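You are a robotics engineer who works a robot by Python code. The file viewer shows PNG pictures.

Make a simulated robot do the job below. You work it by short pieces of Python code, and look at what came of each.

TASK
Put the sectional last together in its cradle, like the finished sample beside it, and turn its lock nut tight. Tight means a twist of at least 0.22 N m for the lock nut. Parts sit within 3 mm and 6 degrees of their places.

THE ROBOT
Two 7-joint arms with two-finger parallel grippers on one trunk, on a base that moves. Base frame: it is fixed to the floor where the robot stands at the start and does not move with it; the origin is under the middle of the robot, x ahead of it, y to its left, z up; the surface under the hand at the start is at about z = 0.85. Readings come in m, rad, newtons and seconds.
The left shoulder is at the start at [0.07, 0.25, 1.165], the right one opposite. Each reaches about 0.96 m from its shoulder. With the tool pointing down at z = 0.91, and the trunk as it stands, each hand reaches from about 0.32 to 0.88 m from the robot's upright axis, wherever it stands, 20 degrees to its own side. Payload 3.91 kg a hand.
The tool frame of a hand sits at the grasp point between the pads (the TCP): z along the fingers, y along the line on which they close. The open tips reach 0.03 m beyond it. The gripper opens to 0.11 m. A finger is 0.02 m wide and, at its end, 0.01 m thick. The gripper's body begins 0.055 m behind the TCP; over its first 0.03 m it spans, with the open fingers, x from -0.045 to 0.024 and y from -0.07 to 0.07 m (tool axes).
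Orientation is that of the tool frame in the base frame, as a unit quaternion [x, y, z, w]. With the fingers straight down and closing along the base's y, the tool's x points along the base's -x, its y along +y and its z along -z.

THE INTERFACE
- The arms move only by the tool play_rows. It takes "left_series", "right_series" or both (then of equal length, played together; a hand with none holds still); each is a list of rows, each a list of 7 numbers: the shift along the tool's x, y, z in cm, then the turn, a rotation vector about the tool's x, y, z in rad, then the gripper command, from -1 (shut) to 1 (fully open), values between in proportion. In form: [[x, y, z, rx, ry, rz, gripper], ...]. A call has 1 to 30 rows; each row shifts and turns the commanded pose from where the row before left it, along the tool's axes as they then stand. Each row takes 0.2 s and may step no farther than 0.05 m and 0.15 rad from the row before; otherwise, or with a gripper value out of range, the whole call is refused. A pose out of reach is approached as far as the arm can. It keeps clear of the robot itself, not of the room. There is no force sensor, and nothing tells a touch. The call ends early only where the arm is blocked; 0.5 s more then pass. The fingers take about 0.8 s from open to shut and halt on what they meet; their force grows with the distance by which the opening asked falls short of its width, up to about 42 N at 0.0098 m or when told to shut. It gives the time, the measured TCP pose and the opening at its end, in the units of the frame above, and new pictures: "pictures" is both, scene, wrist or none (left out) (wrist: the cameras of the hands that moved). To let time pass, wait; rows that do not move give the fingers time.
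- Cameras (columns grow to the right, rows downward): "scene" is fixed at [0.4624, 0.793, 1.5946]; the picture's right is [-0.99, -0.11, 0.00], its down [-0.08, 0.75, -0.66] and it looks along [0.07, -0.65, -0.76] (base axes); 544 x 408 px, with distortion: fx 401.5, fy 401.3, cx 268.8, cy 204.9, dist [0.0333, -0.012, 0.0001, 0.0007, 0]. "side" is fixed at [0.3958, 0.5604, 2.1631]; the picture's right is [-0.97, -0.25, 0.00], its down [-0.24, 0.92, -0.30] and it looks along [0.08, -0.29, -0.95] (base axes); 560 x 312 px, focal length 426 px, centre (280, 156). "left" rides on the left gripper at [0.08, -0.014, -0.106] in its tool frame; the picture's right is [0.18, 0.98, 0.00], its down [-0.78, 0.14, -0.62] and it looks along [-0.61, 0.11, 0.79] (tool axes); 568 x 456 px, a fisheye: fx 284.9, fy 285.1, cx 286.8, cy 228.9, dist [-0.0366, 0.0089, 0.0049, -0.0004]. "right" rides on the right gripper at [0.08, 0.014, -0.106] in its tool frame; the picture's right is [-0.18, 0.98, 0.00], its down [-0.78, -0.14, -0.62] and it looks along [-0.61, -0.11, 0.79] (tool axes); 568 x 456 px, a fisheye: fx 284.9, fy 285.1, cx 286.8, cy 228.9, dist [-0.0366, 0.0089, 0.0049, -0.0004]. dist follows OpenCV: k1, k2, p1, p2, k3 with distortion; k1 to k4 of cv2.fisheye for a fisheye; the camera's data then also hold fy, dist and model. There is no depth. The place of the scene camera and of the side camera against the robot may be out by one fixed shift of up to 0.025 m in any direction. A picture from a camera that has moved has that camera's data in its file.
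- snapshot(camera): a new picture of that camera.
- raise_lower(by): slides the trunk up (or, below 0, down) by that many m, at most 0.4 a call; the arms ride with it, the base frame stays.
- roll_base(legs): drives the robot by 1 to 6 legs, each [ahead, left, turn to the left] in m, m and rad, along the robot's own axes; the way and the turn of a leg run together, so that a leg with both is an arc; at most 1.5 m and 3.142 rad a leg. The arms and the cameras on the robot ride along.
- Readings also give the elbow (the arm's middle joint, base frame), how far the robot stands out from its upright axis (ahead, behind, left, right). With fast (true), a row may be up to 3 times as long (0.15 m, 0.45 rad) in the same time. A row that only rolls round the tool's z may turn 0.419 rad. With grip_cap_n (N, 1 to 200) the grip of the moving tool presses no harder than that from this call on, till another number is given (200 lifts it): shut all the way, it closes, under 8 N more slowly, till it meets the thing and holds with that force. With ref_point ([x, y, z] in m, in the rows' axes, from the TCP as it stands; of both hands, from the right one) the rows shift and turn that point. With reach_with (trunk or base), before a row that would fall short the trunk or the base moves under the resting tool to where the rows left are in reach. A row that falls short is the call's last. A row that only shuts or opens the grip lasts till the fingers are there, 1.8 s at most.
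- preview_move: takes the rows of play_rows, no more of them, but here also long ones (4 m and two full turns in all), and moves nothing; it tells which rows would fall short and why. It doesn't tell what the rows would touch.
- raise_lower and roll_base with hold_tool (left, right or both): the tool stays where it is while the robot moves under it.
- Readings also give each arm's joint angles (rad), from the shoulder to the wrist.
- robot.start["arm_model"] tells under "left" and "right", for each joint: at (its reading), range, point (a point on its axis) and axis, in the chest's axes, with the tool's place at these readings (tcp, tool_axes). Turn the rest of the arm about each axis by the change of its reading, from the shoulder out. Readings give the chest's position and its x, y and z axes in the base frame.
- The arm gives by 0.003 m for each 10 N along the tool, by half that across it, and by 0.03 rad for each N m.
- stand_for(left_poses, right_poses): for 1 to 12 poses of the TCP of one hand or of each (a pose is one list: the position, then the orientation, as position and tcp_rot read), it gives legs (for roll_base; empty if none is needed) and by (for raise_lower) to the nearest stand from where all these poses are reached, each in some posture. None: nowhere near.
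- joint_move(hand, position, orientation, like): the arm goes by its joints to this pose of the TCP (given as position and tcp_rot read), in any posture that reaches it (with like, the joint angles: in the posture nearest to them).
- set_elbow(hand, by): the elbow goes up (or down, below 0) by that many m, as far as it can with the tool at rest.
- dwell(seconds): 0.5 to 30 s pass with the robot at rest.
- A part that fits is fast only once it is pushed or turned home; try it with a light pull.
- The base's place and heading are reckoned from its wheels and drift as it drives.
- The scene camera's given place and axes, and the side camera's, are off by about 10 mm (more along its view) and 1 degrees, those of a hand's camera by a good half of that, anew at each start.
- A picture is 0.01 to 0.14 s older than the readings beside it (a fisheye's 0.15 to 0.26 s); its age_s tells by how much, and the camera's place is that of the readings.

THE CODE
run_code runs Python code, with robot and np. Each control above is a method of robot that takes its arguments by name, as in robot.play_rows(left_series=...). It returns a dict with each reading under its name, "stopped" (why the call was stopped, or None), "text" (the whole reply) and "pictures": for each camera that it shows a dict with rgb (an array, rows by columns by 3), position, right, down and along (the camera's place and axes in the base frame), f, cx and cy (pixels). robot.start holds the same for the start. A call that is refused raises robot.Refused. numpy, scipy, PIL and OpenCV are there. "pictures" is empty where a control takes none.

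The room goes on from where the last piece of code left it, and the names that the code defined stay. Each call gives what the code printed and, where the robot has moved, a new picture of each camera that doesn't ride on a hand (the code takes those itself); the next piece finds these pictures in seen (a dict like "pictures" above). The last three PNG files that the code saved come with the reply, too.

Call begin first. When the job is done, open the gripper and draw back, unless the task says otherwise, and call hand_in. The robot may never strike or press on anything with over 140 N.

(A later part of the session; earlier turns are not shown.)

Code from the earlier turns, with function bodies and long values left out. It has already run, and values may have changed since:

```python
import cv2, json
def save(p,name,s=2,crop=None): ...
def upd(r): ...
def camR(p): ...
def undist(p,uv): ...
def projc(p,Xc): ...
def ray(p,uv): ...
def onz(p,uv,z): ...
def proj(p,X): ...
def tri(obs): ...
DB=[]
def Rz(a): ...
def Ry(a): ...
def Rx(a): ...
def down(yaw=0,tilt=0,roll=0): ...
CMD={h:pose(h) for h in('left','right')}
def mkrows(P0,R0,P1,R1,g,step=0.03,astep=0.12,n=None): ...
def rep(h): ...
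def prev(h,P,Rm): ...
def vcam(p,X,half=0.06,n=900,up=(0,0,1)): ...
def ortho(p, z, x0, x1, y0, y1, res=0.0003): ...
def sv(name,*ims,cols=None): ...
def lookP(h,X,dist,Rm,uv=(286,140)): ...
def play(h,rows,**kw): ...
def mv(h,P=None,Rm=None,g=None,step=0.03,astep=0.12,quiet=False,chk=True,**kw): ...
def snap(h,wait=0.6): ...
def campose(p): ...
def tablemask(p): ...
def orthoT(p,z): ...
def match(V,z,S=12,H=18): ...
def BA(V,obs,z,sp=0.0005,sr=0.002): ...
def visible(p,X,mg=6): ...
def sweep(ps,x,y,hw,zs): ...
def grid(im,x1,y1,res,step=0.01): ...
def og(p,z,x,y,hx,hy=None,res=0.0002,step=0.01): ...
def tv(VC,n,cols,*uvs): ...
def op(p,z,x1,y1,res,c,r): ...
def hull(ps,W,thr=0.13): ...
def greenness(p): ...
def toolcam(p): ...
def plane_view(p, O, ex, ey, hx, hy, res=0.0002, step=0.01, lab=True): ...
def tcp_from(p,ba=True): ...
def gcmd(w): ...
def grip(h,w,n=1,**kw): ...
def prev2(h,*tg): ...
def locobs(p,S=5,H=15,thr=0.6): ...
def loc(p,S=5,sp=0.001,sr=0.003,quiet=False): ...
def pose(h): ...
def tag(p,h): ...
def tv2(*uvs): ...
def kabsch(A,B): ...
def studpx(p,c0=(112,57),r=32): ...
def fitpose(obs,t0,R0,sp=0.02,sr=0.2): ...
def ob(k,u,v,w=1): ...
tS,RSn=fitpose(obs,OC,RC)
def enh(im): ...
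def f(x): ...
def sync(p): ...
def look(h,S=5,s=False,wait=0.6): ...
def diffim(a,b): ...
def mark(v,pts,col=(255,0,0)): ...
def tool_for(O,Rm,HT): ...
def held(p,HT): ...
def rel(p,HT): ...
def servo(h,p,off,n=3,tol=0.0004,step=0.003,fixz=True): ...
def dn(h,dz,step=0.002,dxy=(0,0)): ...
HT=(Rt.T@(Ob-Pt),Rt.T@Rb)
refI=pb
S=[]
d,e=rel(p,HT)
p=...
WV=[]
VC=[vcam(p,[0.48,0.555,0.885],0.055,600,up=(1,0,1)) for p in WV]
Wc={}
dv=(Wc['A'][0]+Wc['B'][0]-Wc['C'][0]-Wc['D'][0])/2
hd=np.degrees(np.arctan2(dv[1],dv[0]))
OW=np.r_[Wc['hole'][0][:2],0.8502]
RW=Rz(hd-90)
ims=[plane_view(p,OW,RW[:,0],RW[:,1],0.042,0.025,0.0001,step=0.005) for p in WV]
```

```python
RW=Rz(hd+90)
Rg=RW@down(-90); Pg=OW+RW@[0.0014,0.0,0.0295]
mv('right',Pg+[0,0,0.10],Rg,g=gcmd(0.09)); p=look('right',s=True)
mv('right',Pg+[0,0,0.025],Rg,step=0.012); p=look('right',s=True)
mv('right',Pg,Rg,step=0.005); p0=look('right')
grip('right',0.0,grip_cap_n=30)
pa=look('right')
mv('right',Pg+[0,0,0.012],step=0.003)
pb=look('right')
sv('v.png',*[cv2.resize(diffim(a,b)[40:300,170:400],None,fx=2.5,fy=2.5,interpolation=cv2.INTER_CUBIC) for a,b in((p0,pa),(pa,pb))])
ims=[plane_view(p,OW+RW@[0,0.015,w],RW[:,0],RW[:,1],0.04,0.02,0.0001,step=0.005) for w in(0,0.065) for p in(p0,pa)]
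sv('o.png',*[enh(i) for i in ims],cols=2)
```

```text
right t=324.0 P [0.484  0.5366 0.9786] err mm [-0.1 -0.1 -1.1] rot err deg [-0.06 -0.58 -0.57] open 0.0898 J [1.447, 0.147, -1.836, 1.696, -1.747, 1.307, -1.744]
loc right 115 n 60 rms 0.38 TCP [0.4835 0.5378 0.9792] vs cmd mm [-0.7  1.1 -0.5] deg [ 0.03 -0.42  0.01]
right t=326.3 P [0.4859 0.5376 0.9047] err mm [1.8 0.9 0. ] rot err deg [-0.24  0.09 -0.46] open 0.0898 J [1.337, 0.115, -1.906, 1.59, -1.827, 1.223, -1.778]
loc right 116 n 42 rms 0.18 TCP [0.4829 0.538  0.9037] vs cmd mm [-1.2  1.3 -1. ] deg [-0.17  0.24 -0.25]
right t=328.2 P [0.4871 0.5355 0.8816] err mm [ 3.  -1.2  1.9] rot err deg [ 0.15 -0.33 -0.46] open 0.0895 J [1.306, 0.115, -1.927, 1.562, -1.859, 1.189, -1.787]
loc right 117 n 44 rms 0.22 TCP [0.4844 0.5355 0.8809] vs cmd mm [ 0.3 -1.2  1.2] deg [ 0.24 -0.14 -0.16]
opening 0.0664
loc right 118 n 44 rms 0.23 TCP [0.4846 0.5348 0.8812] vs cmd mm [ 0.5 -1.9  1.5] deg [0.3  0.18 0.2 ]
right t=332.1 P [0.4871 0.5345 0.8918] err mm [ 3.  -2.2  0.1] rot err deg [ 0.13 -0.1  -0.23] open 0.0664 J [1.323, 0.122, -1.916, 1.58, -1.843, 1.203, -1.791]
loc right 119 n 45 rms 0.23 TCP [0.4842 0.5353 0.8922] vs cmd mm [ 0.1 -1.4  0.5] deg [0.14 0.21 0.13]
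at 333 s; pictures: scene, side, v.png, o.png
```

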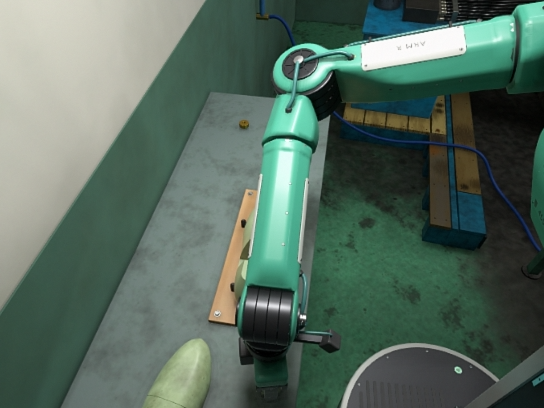

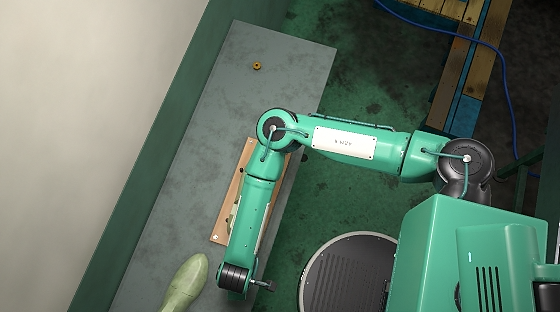

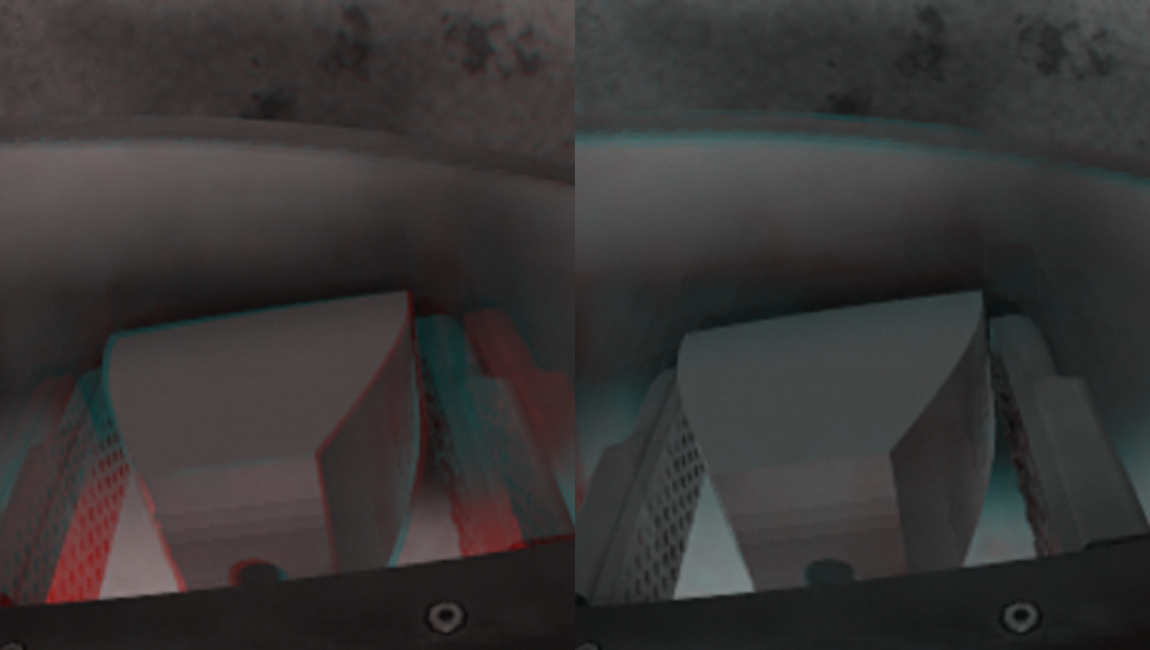

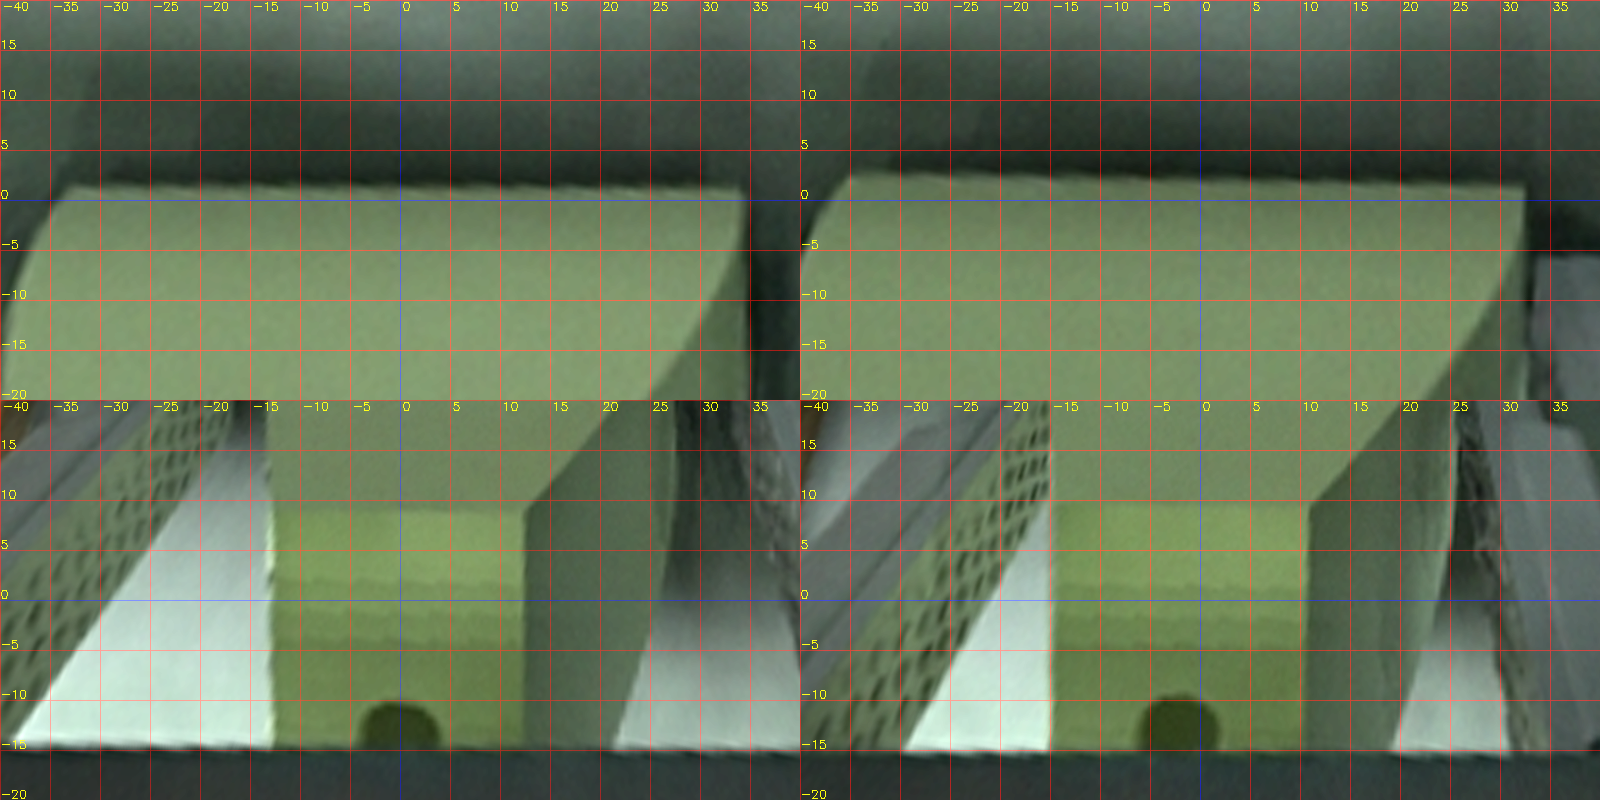

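```python
Ob=OW+RW@[-0.00225,0.001,0]; Rb=RW@Rz(-1.2)
Pt,Rt=tcp_from(pa); HT=(Rt.T@(Ob-Pt),Rt.T@Rb); refI=pb; print(HT)
P1,R1=tool_for(tS+RSn@[0.0008,0.0006,0.088],RSn,HT); print(P1)
mv('right',[0.485,0.535,0.96],step=0.01)
mv('right',[0.50,0.49,1.02],down(-35),step=0.012,astep=0.08)
mv('right',P1+RSn@[0,-0.035,0.008],R1,step=0.012,astep=0.08)
q=look('right',s=True)
mv('right',P1,R1,step=0.005)
p=look('right'); rel(p,HT)
sv('r.png',q,p)
ims=[plane_view(q,tS+RSn@[0,0.0,0.078],RSn[:,0],RSn[:,1],0.02,0.02,0.00008,step=0.005)]+[plane_view(k,tS+RSn@[0,0.04,0.065],RSn[:,0],RSn[:,1],0.03,0.03,0.00012,step=0.005) for k in(q,p)]+[cv2.resize(diffim(refI,p)[60:300,160:400],(500,500))]
sv('o.png',*[enh(i) for i in ims],cols=2)
```

```text
(array([ 0.0011, -0.0018,  0.031 ]), array([[-0.0245,  0.9997,  0.002 ],
       [ 0.9997,  0.0244,  0.0058],
       [ 0.0058,  0.0021, -1.    ]]))
[0.5341 0.3468 1.0159]
right t=334.5 P [0.4887 0.534  0.9629] err mm [ 3.7 -1.   2.9] rot err deg [ 0.13 -0.1  -0.12] open 0.0664 J [1.421, 0.157, -1.85, 1.677, -1.761, 1.285, -1.775]
right t=337.1 P [0.5016 0.4861 1.0222] err mm [ 1.6 -3.9  2.2] rot err deg [ 0.22 -0.07 -0.28] open 0.0664 J [1.475, 0.291, -1.752, 1.785, -1.712, 1.381, -1.012]
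right t=340.8 P [0.5347 0.3079 1.0229] err mm [ 2.5 -3.9 -1. ] rot err deg [-0.01 -0.04 -0.54] open 0.0664 J [1.463, 0.709, -1.728, 1.904, -1.733, 1.381, -0.316]
loc right 120 n 128 rms 0.28 TCP [0.5345 0.3064 1.0245] vs cmd mm [ 2.3 -5.4  0.5] deg [ 0.05  0.1  -0.18]
right t=343.4 P [0.5329 0.351  1.0167] err mm [-1.2  4.2  0.8] rot err deg [-0.01 -0.37 -0.05] open 0.0664 J [1.436, 0.606, -1.733, 1.868, -1.765, 1.374, -0.253]
loc right 121 n 122 rms 0.32 TCP [0.5334 0.3485 1.0156] vs cmd mm [-0.6  1.7 -0.2] deg [ 0.16 -0.28  0.33]
held part vs seat mm [ 0.2  2.4 87.8] deg [ 0.18 -0.27  0.33]
at 344 s; pictures: scene, side, r.png, o.png
```

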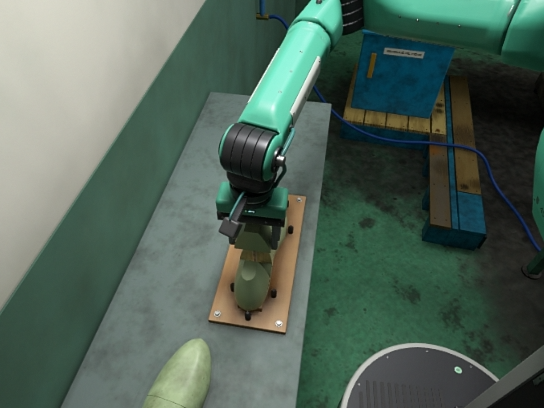

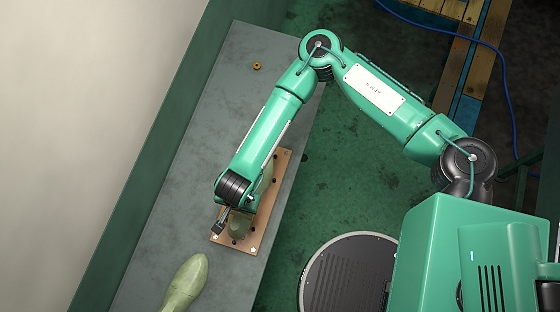

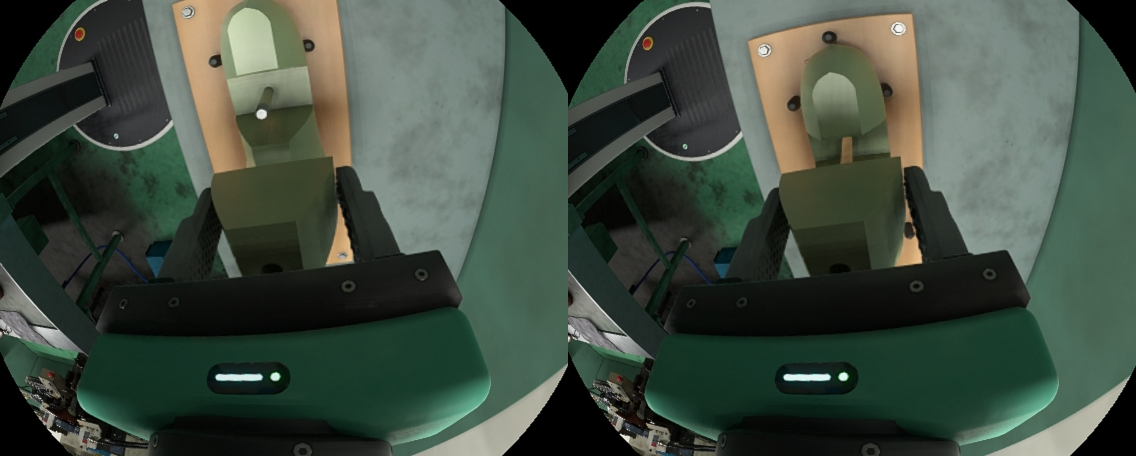

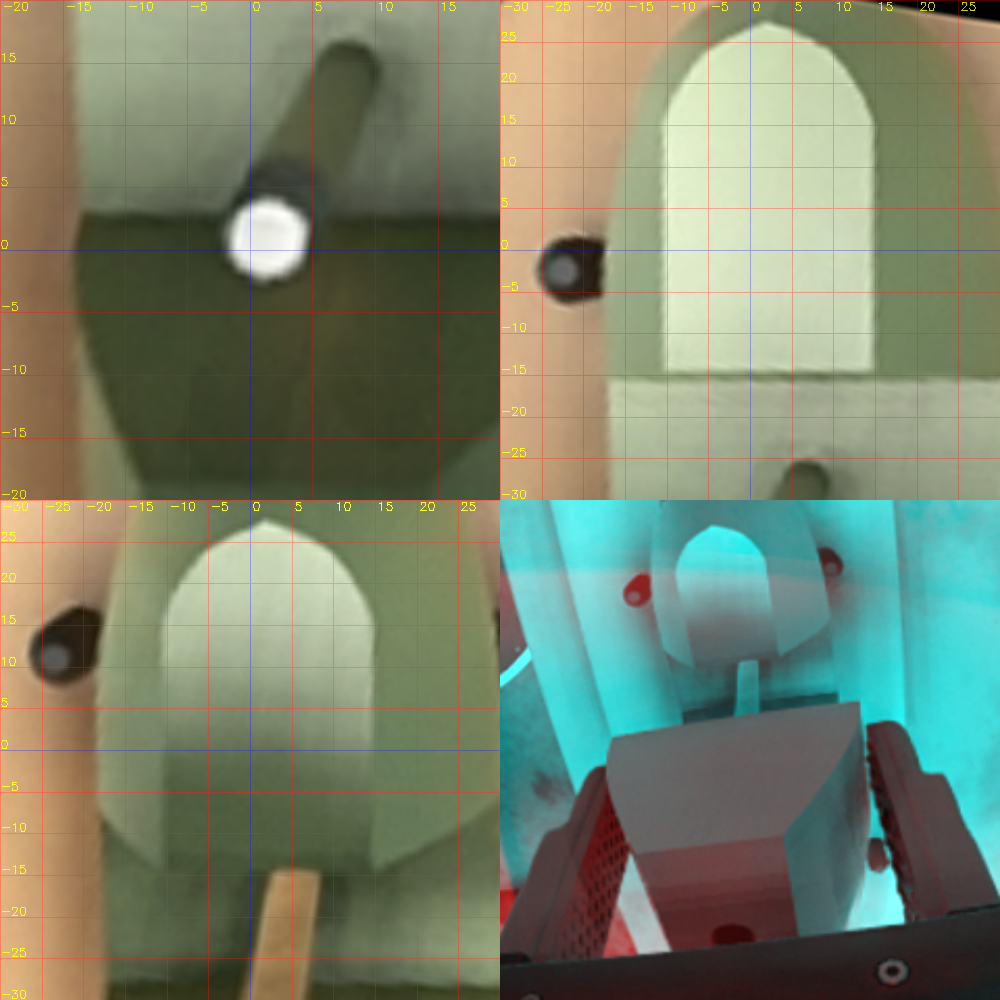

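```python
tS=tS+RSn@[0.00135,0.0009,0]
p=servo('right',p,[0,0,0.084],n=4,tol=0.00045)
S=[p]
p=dn('right',0.005); S.append(p)
p=dn('right',0.004); S.append(p)
sv('o.png',*[cv2.resize(diffim(refI,p)[60:300,160:400],(500,500)) for p in S])
```

```text
held part vs seat mm [-0.3  0.  83.8] deg [-0.06  0.3  -0.22]
held part vs seat mm [-0.1 -0.1 84. ] deg [-0.01 -0.09 -0.22]
held part vs seat mm [ 1.2 -0.2 79.5] deg [-0.08 -0.09 -0.23]
   vs cmd [ 1.1 -0.2  0.5] read [ 1.1  0.7 -0.3] open 0.0664
held part vs seat mm [ 0.8 -1.1 74.9] deg [-0.04 -0.11 -0.22]
   vs cmd [ 0.7 -1.1 -0.1] read [-0.2 -0.3  1.4] open 0.0664
at 349 s; pictures: scene, side, o.png
```

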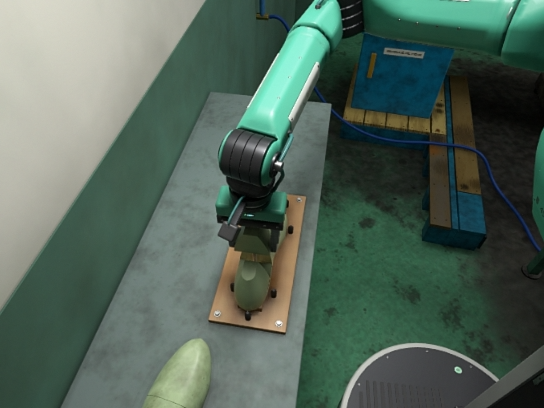

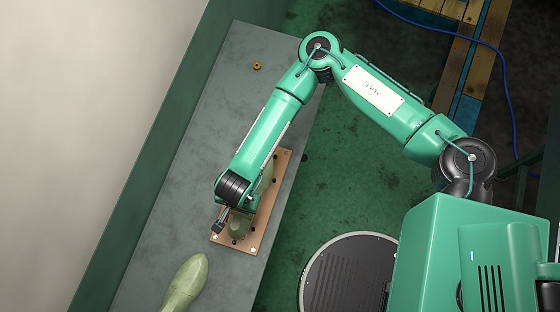

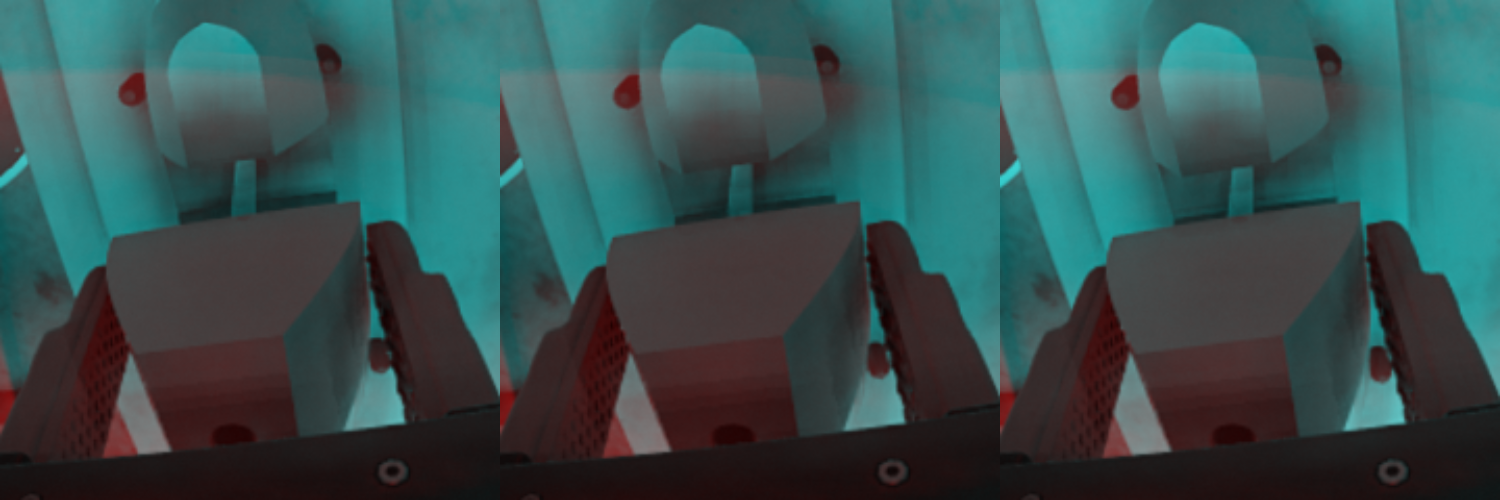

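```python
S=[]
def descend(p,steps,step=0.003,gain=0.6,lim=0.0022):
    for dz in steps:
        O,_=held(p,HT); d=RSn.T@(O-tS)
        p=dn('right',dz,step,dxy=-gain*d[:2]); S.append(p)
        if (tcp_from(p)[0]-CMD['right'][0])[2]>lim: print('resistance'); break
    return p
p=descend(p,[0.005,0.007,0.01,0.012,0.012,0.012])
sv('o.png',*[cv2.resize(diffim(refI,p)[60:300,160:400],(500,500)) for p in S],cols=3)
```

```text
held part vs seat mm [ 0.3  0.4 70.1] deg [-0.08 -0.12 -0.25]
   vs cmd [ 0.6 -0.2  0.1] read [0.4 1.9 0.8] open 0.0664
held part vs seat mm [ 0.1 -0.  63.6] deg [-0.01 -0.11 -0.22]
   vs cmd [ 0.6 -0.5  0.6] read [0.2 0.9 0.7] open 0.0664
held part vs seat mm [ 1. -0. 53.] deg [-0.08 -0.03 -0.24]
   vs cmd [ 1.6 -0.5  0. ] read [1.5 0.1 0.8] open 0.0664
held part vs seat mm [ 0.   0.1 40.9] deg [-0.08 -0.14 -0.24]
   vs cmd [ 1.1 -0.4 -0.1] read [0.  1.  1.5] open 0.0664
held part vs seat mm [-0.6  0.4 28.1] deg [-0.07 -0.12 -0.21]
   vs cmd [ 0.6 -0.  -0.9] read [ 1.3  2.  -1.3] open 0.0664
held part vs seat mm [ 0.6 -0.8 16.2] deg [-0.08 -0.12 -0.24]
   vs cmd [ 1.4 -1.  -0.8] read [0.6 0.1 1. ] open 0.0664
at 360 s; pictures: scene, side, o.png
```

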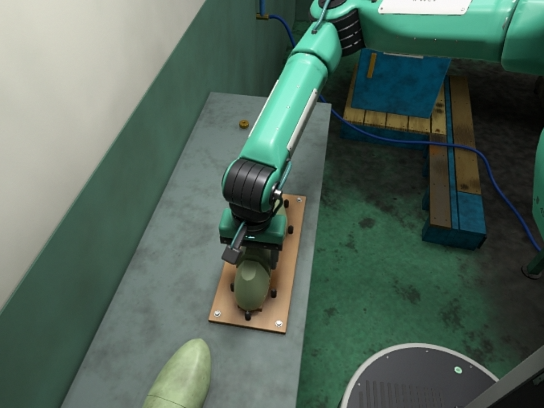

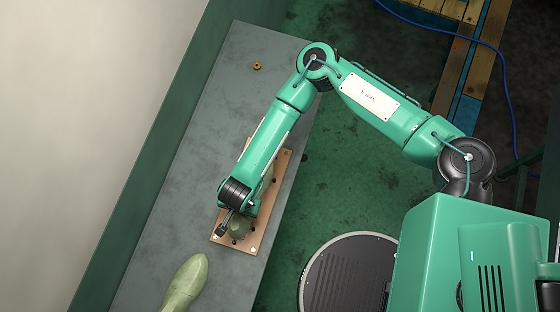

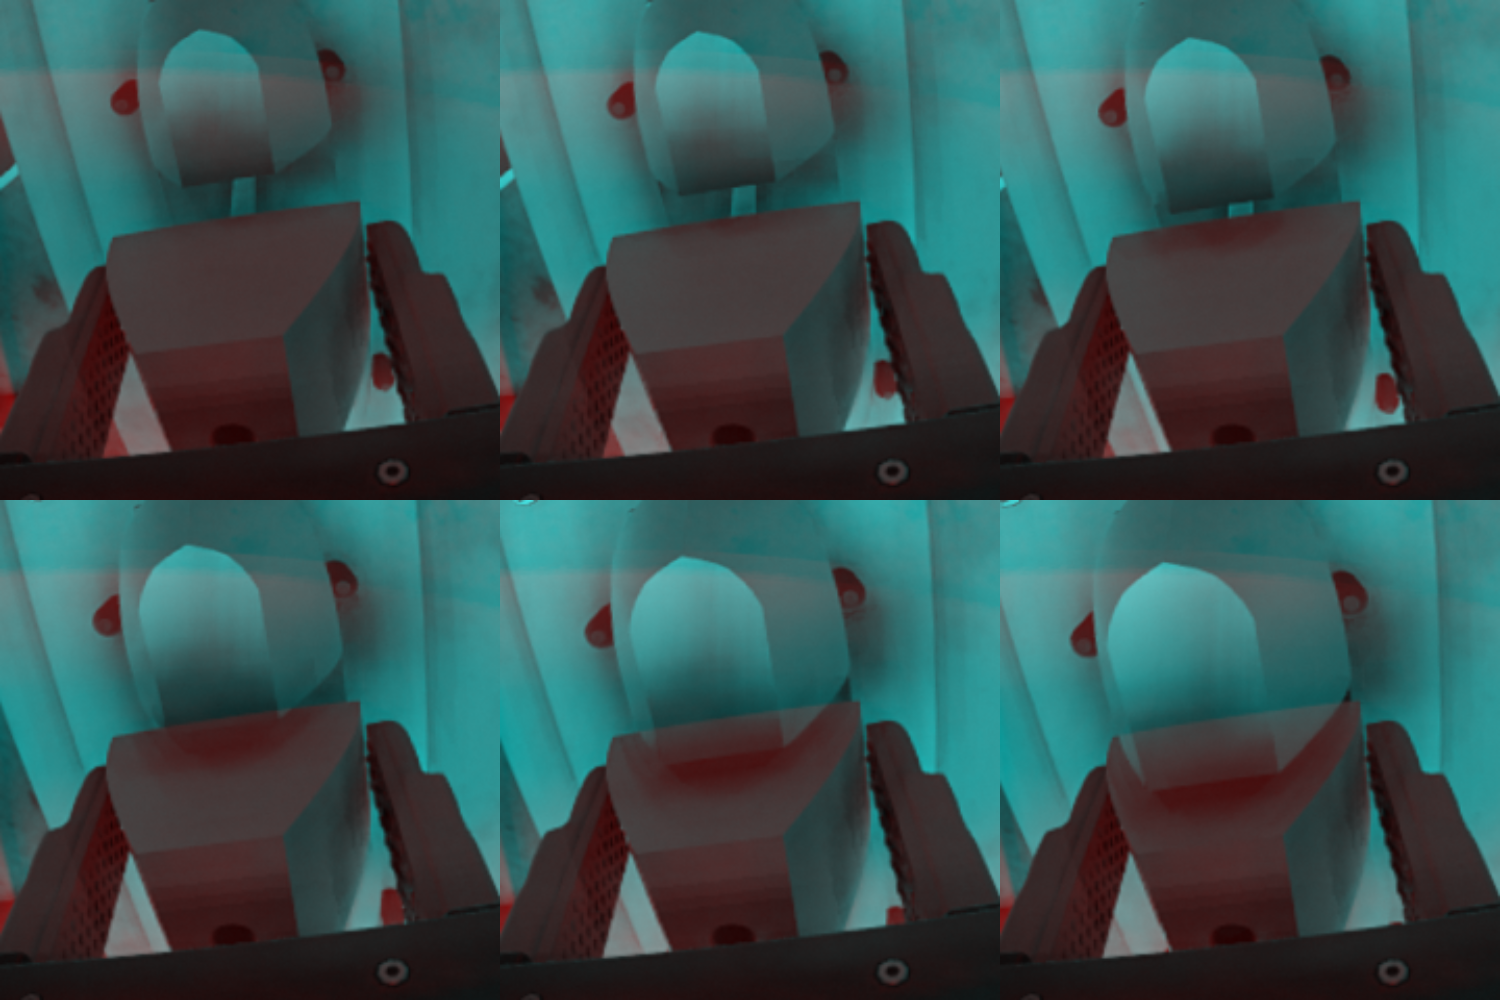

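```python
S=[]
p=descend(p,[0.008,0.005,0.004,0.003],step=0.002,lim=0.0028)
sv('o.png',*[cv2.resize(diffim(refI,p)[60:300,160:400],(500,500)) for p in S],cols=2); save(p,'r.png')
```

```text
held part vs seat mm [-0.   0.4  8.4] deg [-0.1  -0.1  -0.22]
   vs cmd [ 1.2 -0.3 -0.6] read [0.9 1.6 0.1] open 0.0664
held part vs seat mm [-0.4  0.7  3. ] deg [-0.14 -0.13 -0.27]
   vs cmd [ 0.8  0.3 -1. ] read [ 0.4  1.9 -0.4] open 0.0664
held part vs seat mm [-0.3  0.4  0.5] deg [-0.05 -0.1  -0.22]
   vs cmd [0.7 0.4 0.5] read [1.1 0.9 0.3] open 0.0664
held part vs seat mm [ 0.   0.1 -0.9] deg [-0.07  0.01 -0.24]
   vs cmd [0.9 0.3 2.1] read [0.9 1.5 3.4] open 0.0664
at 366 s; pictures: scene, side, o.png, r.png
```

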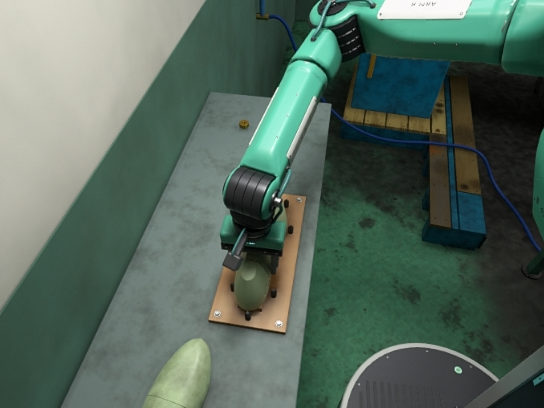

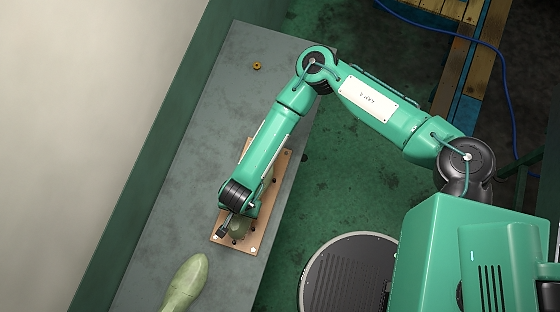

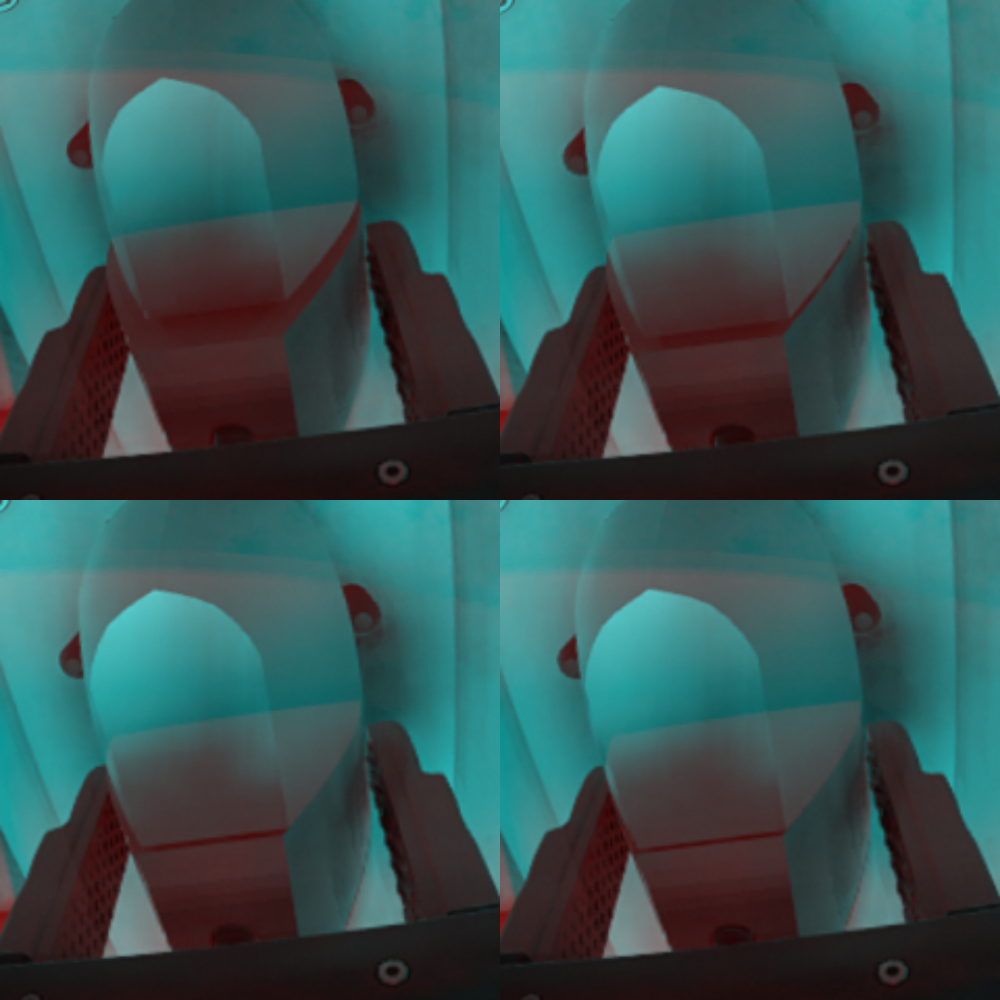

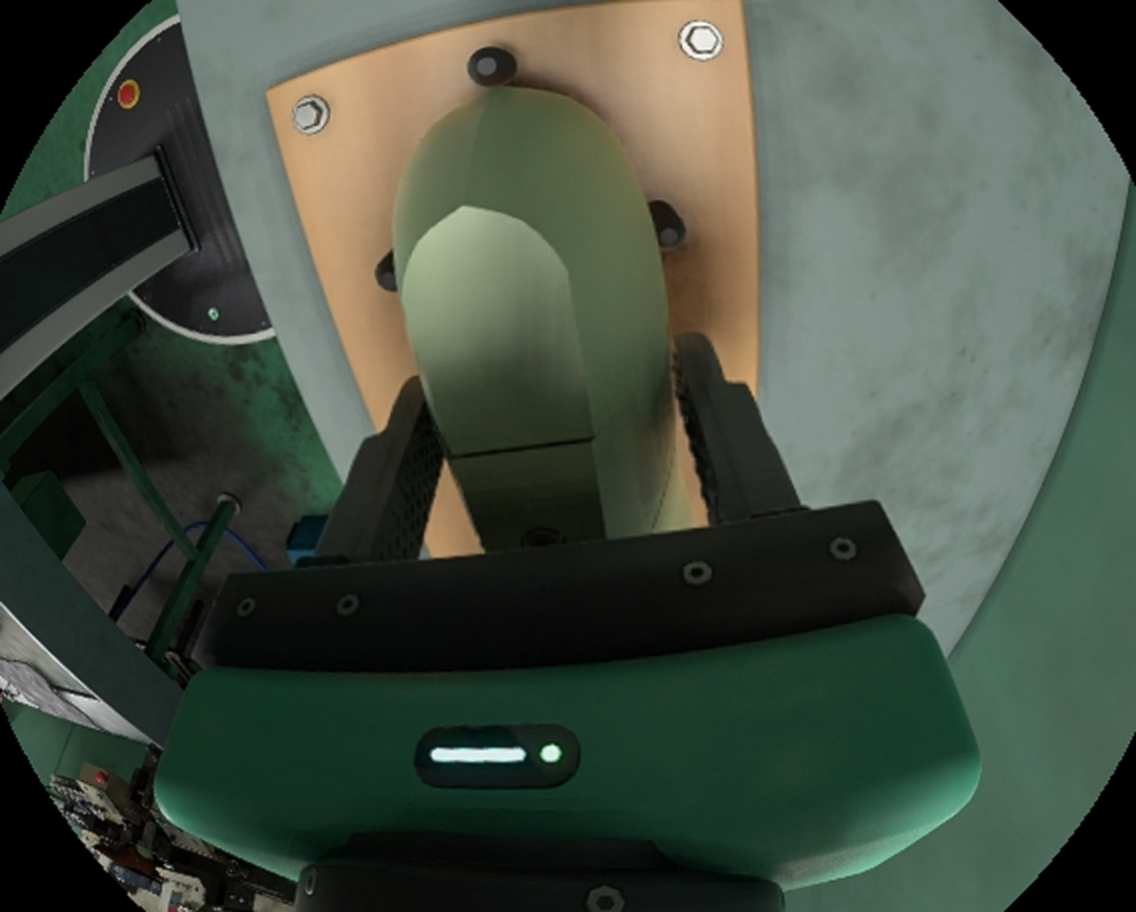

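```python
P,Rm=CMD['right']; mv('right',P+[0,0,0.002],step=0.002)
grip('right',0.09)
mv('right',P+[0,0,0.05],step=0.008); mv('right',P+[0,0,0.10],step=0.02)
mv('right',[0.53,0.315,1.02],step=0.02); g1=look('right',s=True)
mv('right',[0.47,0.35,1.02],down(-3,-25)); g2=look('right')
sv('v.png',enh(plane_view(g1,tS+RSn@[0,0,0.065],RSn[:,0],RSn[:,1],0.04,0.04,0.0001,step=0.005)),enh(vcam(g2,tS+[0,0,0.03],0.09,800)['rgb']))
mv('right',[0.58,0.10,1.03],down(-40,0))
XN=np.array([0.635,-0.16,0.862])
NV=[]
for yaw,tilt,dist in((-30,-20,0.17),(-110,-15,0.17),(-90,10,0.17)):
    Rm=down(yaw,tilt); P=lookP('right',XN,dist,Rm); print(P)
    mv('right',P,Rm); NV.append(look('right'))
VC=[vcam(p,XN,0.025,600,up=(0,0,1)) for p in NV]
sv('o.png',*[enh(v['rgb']) for v in VC])
```

```text
right t=366.3 P [0.5346 0.3481 0.9284] err mm [0.9 1.4 1.5] rot err deg [-0.09 -0.12 -0.54] open 0.0664 J [1.306, 0.571, -1.789, 1.761, -1.881, 1.265, -0.271]
opening 0.0897
right t=368.9 P [0.5332 0.3493 0.9766] err mm [-0.5  2.6  1.7] rot err deg [-0.25 -0.12 -0.54] open 0.0897 J [1.384, 0.593, -1.765, 1.826, -1.813, 1.326, -0.255]
right t=369.9 P [0.5314 0.3492 1.0271] err mm [-2.3  2.5  2.2] rot err deg [-0.25 -0.12 -0.54] open 0.0897 J [1.449, 0.614, -1.717, 1.881, -1.745, 1.396, -0.244]
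right t=370.8 P [0.5302 0.3171 1.0194] err mm [ 0.2  2.1 -0.6] rot err deg [-0.09 -0.12 -0.54] open 0.0897 J [1.449, 0.688, -1.74, 1.902, -1.754, 1.368, -0.291]
loc right 136 n 127 rms 0.28 TCP [0.5306 0.3154 1.0192] vs cmd mm [ 0.6  0.4 -0.8] deg [-0.08  0.11 -0.19]
right t=374.5 P [0.4687 0.351  1.0205] err mm [-1.3  1.   0.5] rot err deg [-0.15 -0.43 -0.08] open 0.0897 J [1.609, 0.588, -2.049, 2.257, -2.302, 1.318, -1.239]
loc right 137 n 134 rms 0.37 TCP [0.468  0.3502 1.0207] vs cmd mm [-2.   0.2  0.7] deg [-0.05 -0.22  0.33]
right t=377.6 P [0.5776 0.097  1.0307] err mm [-2.4 -3.   0.7] rot err deg [ 0.06 -0.51 -0.24] open 0.0897 J [1.662, 1.023, -1.977, 1.735, -1.585, 1.227, -1.737]
[ 0.636  -0.1642  0.9202]
right t=380.8 P [ 0.6362 -0.163   0.9206] err mm [0.2 1.2 0.4] rot err deg [-0.01 -0.17 -0.26] open 0.0897 J [1.452, 1.112, -2.039, 1.215, -1.693, 0.737, -2.361]
loc right 138 n 195 rms 0.31 TCP [ 0.6398 -0.1645  0.9199] vs cmd mm [ 3.8 -0.3 -0.3] deg [ 0.14 -0.29  0.09]
[ 0.6293 -0.1665  0.9197]
right t=384.3 P [ 0.6298 -0.1651  0.9216] err mm [0.5 1.4 1.9] rot err deg [ 0.15 -0.48 -0.23] open 0.0897 J [1.421, 0.937, -2.014, 0.967, -1.573, 1.148, -1.115]
loc right 139 n 156 rms 0.38 TCP [ 0.6321 -0.1671  0.9198] vs cmd mm [ 2.7 -0.6  0.1] deg [ 0.27 -0.47  0.08]
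[ 0.6319 -0.1917  0.9109]
right t=386.3 P [ 0.6333 -0.1909  0.9115] err mm [1.4 0.8 0.6] rot err deg [ 0.3  -0.42  0.21] open 0.0897 J [1.239, 0.908, -1.74, 0.576, -1.129, 1.229, -2.011]
loc right 140 n 112 rms 0.43 TCP [ 0.6359 -0.194   0.9102] vs cmd mm [ 4.  -2.4 -0.7] deg [ 0.24 -0.37  0.33]
at 387 s; pictures: scene, side, v.png, o.png
```

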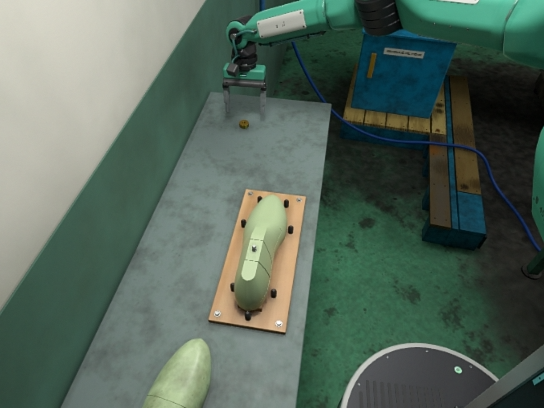

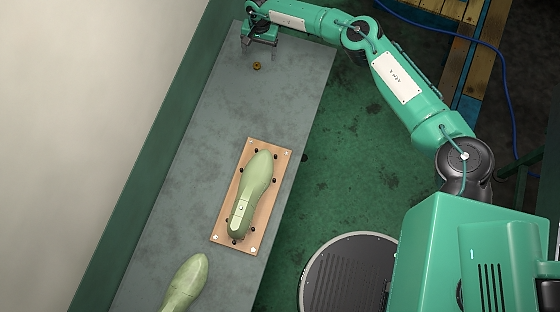

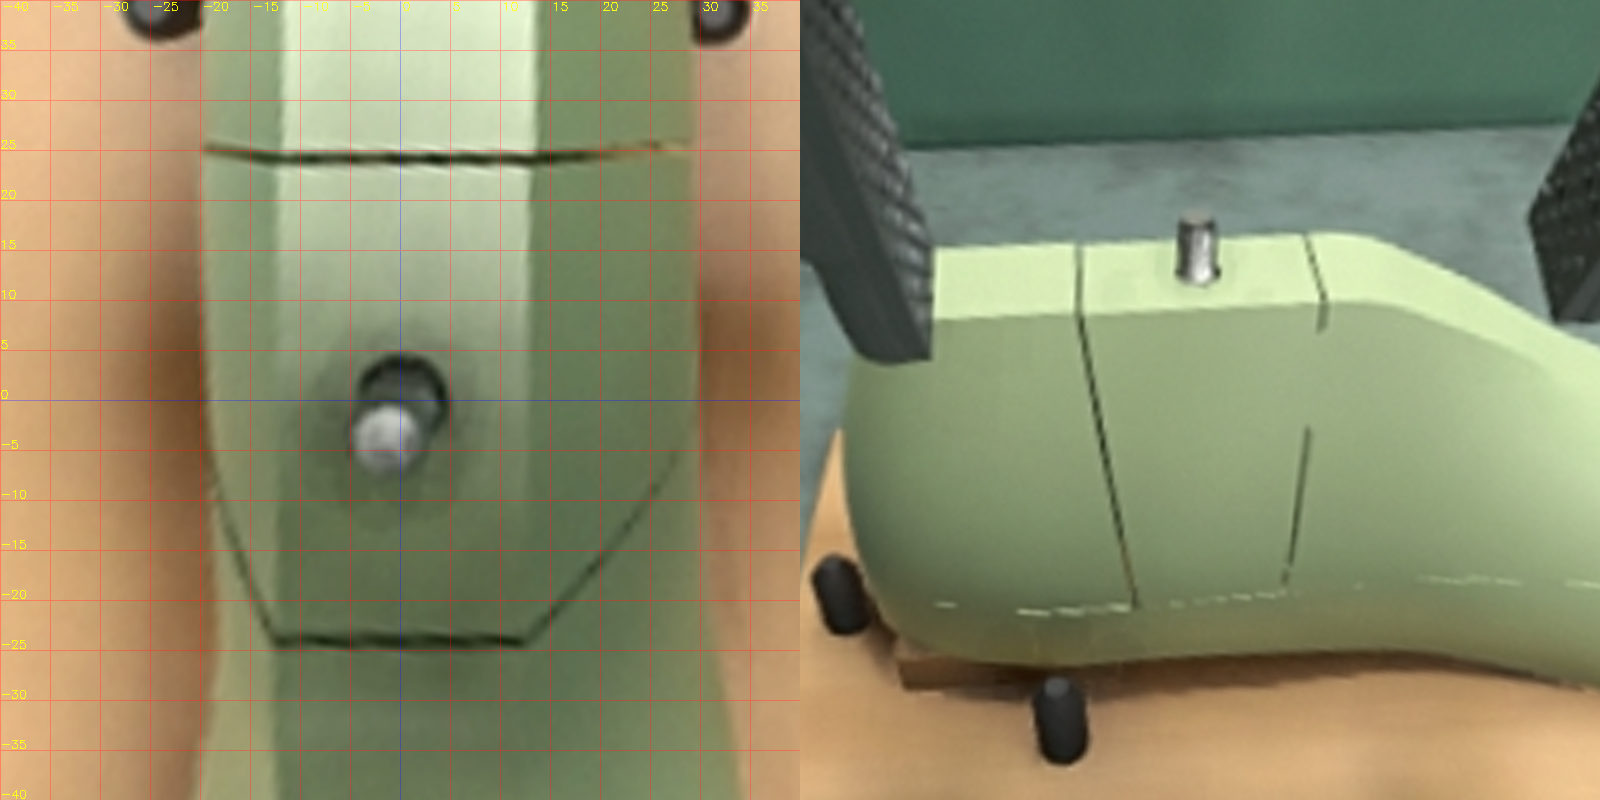

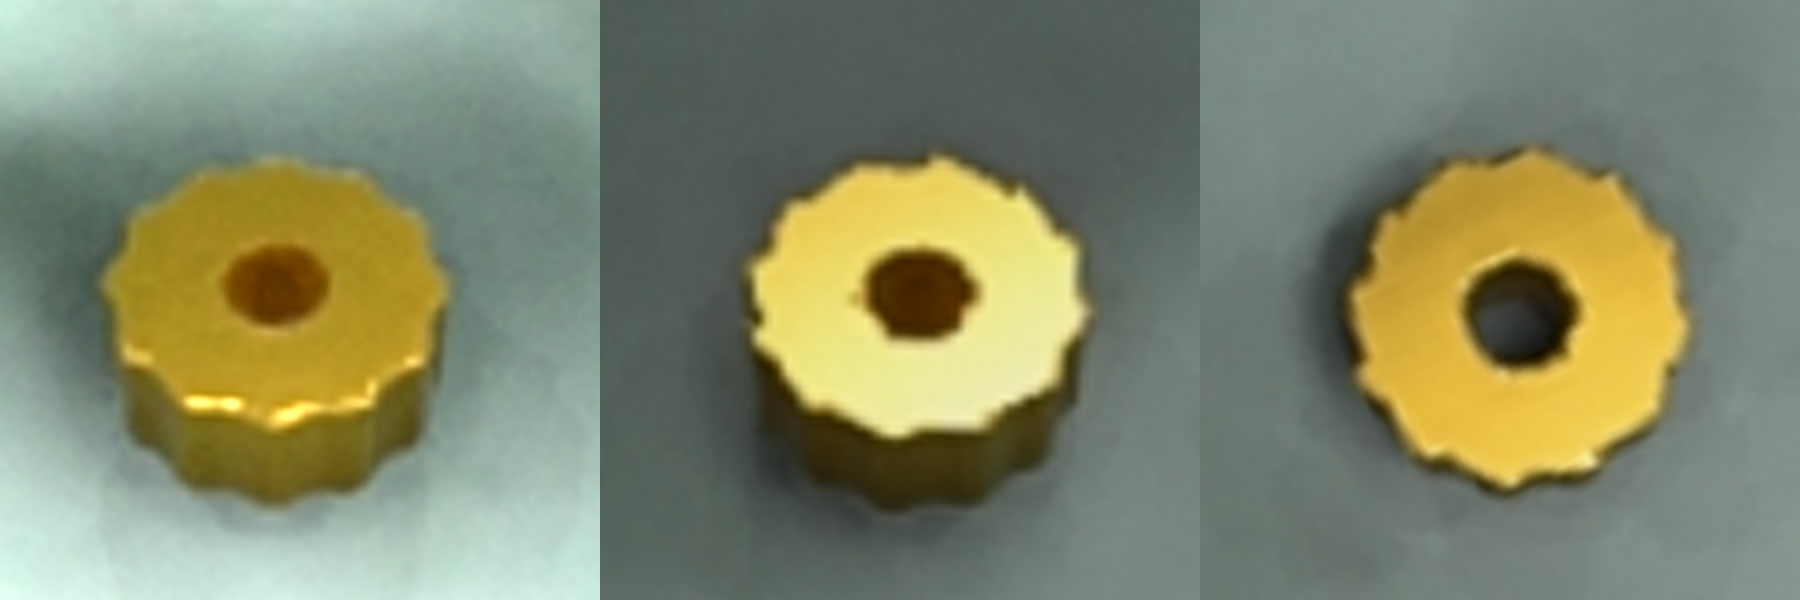

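```python
XN,e=tv(VC,600,3,(276,286),(920,294),(1521,314)); print(XN,e)
ims=[plane_view(p,XN,[0,-1,0],[1,0,0],0.02,0.02,0.00008,step=0.005) for p in NV]+[plane_view(p,[XN[0],XN[1],0.8502],[0,-1,0],[1,0,0],0.02,0.02,0.00008,step=0.005) for p in NV]
sv('o.png',*[enh(i) for i in ims],cols=3)
sn=onz(DB[3],(312,151),0.955); print(sn)
sv('v.png',*[enh(vcam(DB[k],[0.70,0.72,0.945],0.045,600)['rgb']) for k in(3,4,37)])
```

```text
[ 0.6347 -0.1573  0.866 ] 1.0
[[0.658  0.7145 0.955 ]]
at 387 s; pictures: o.png, v.png
```

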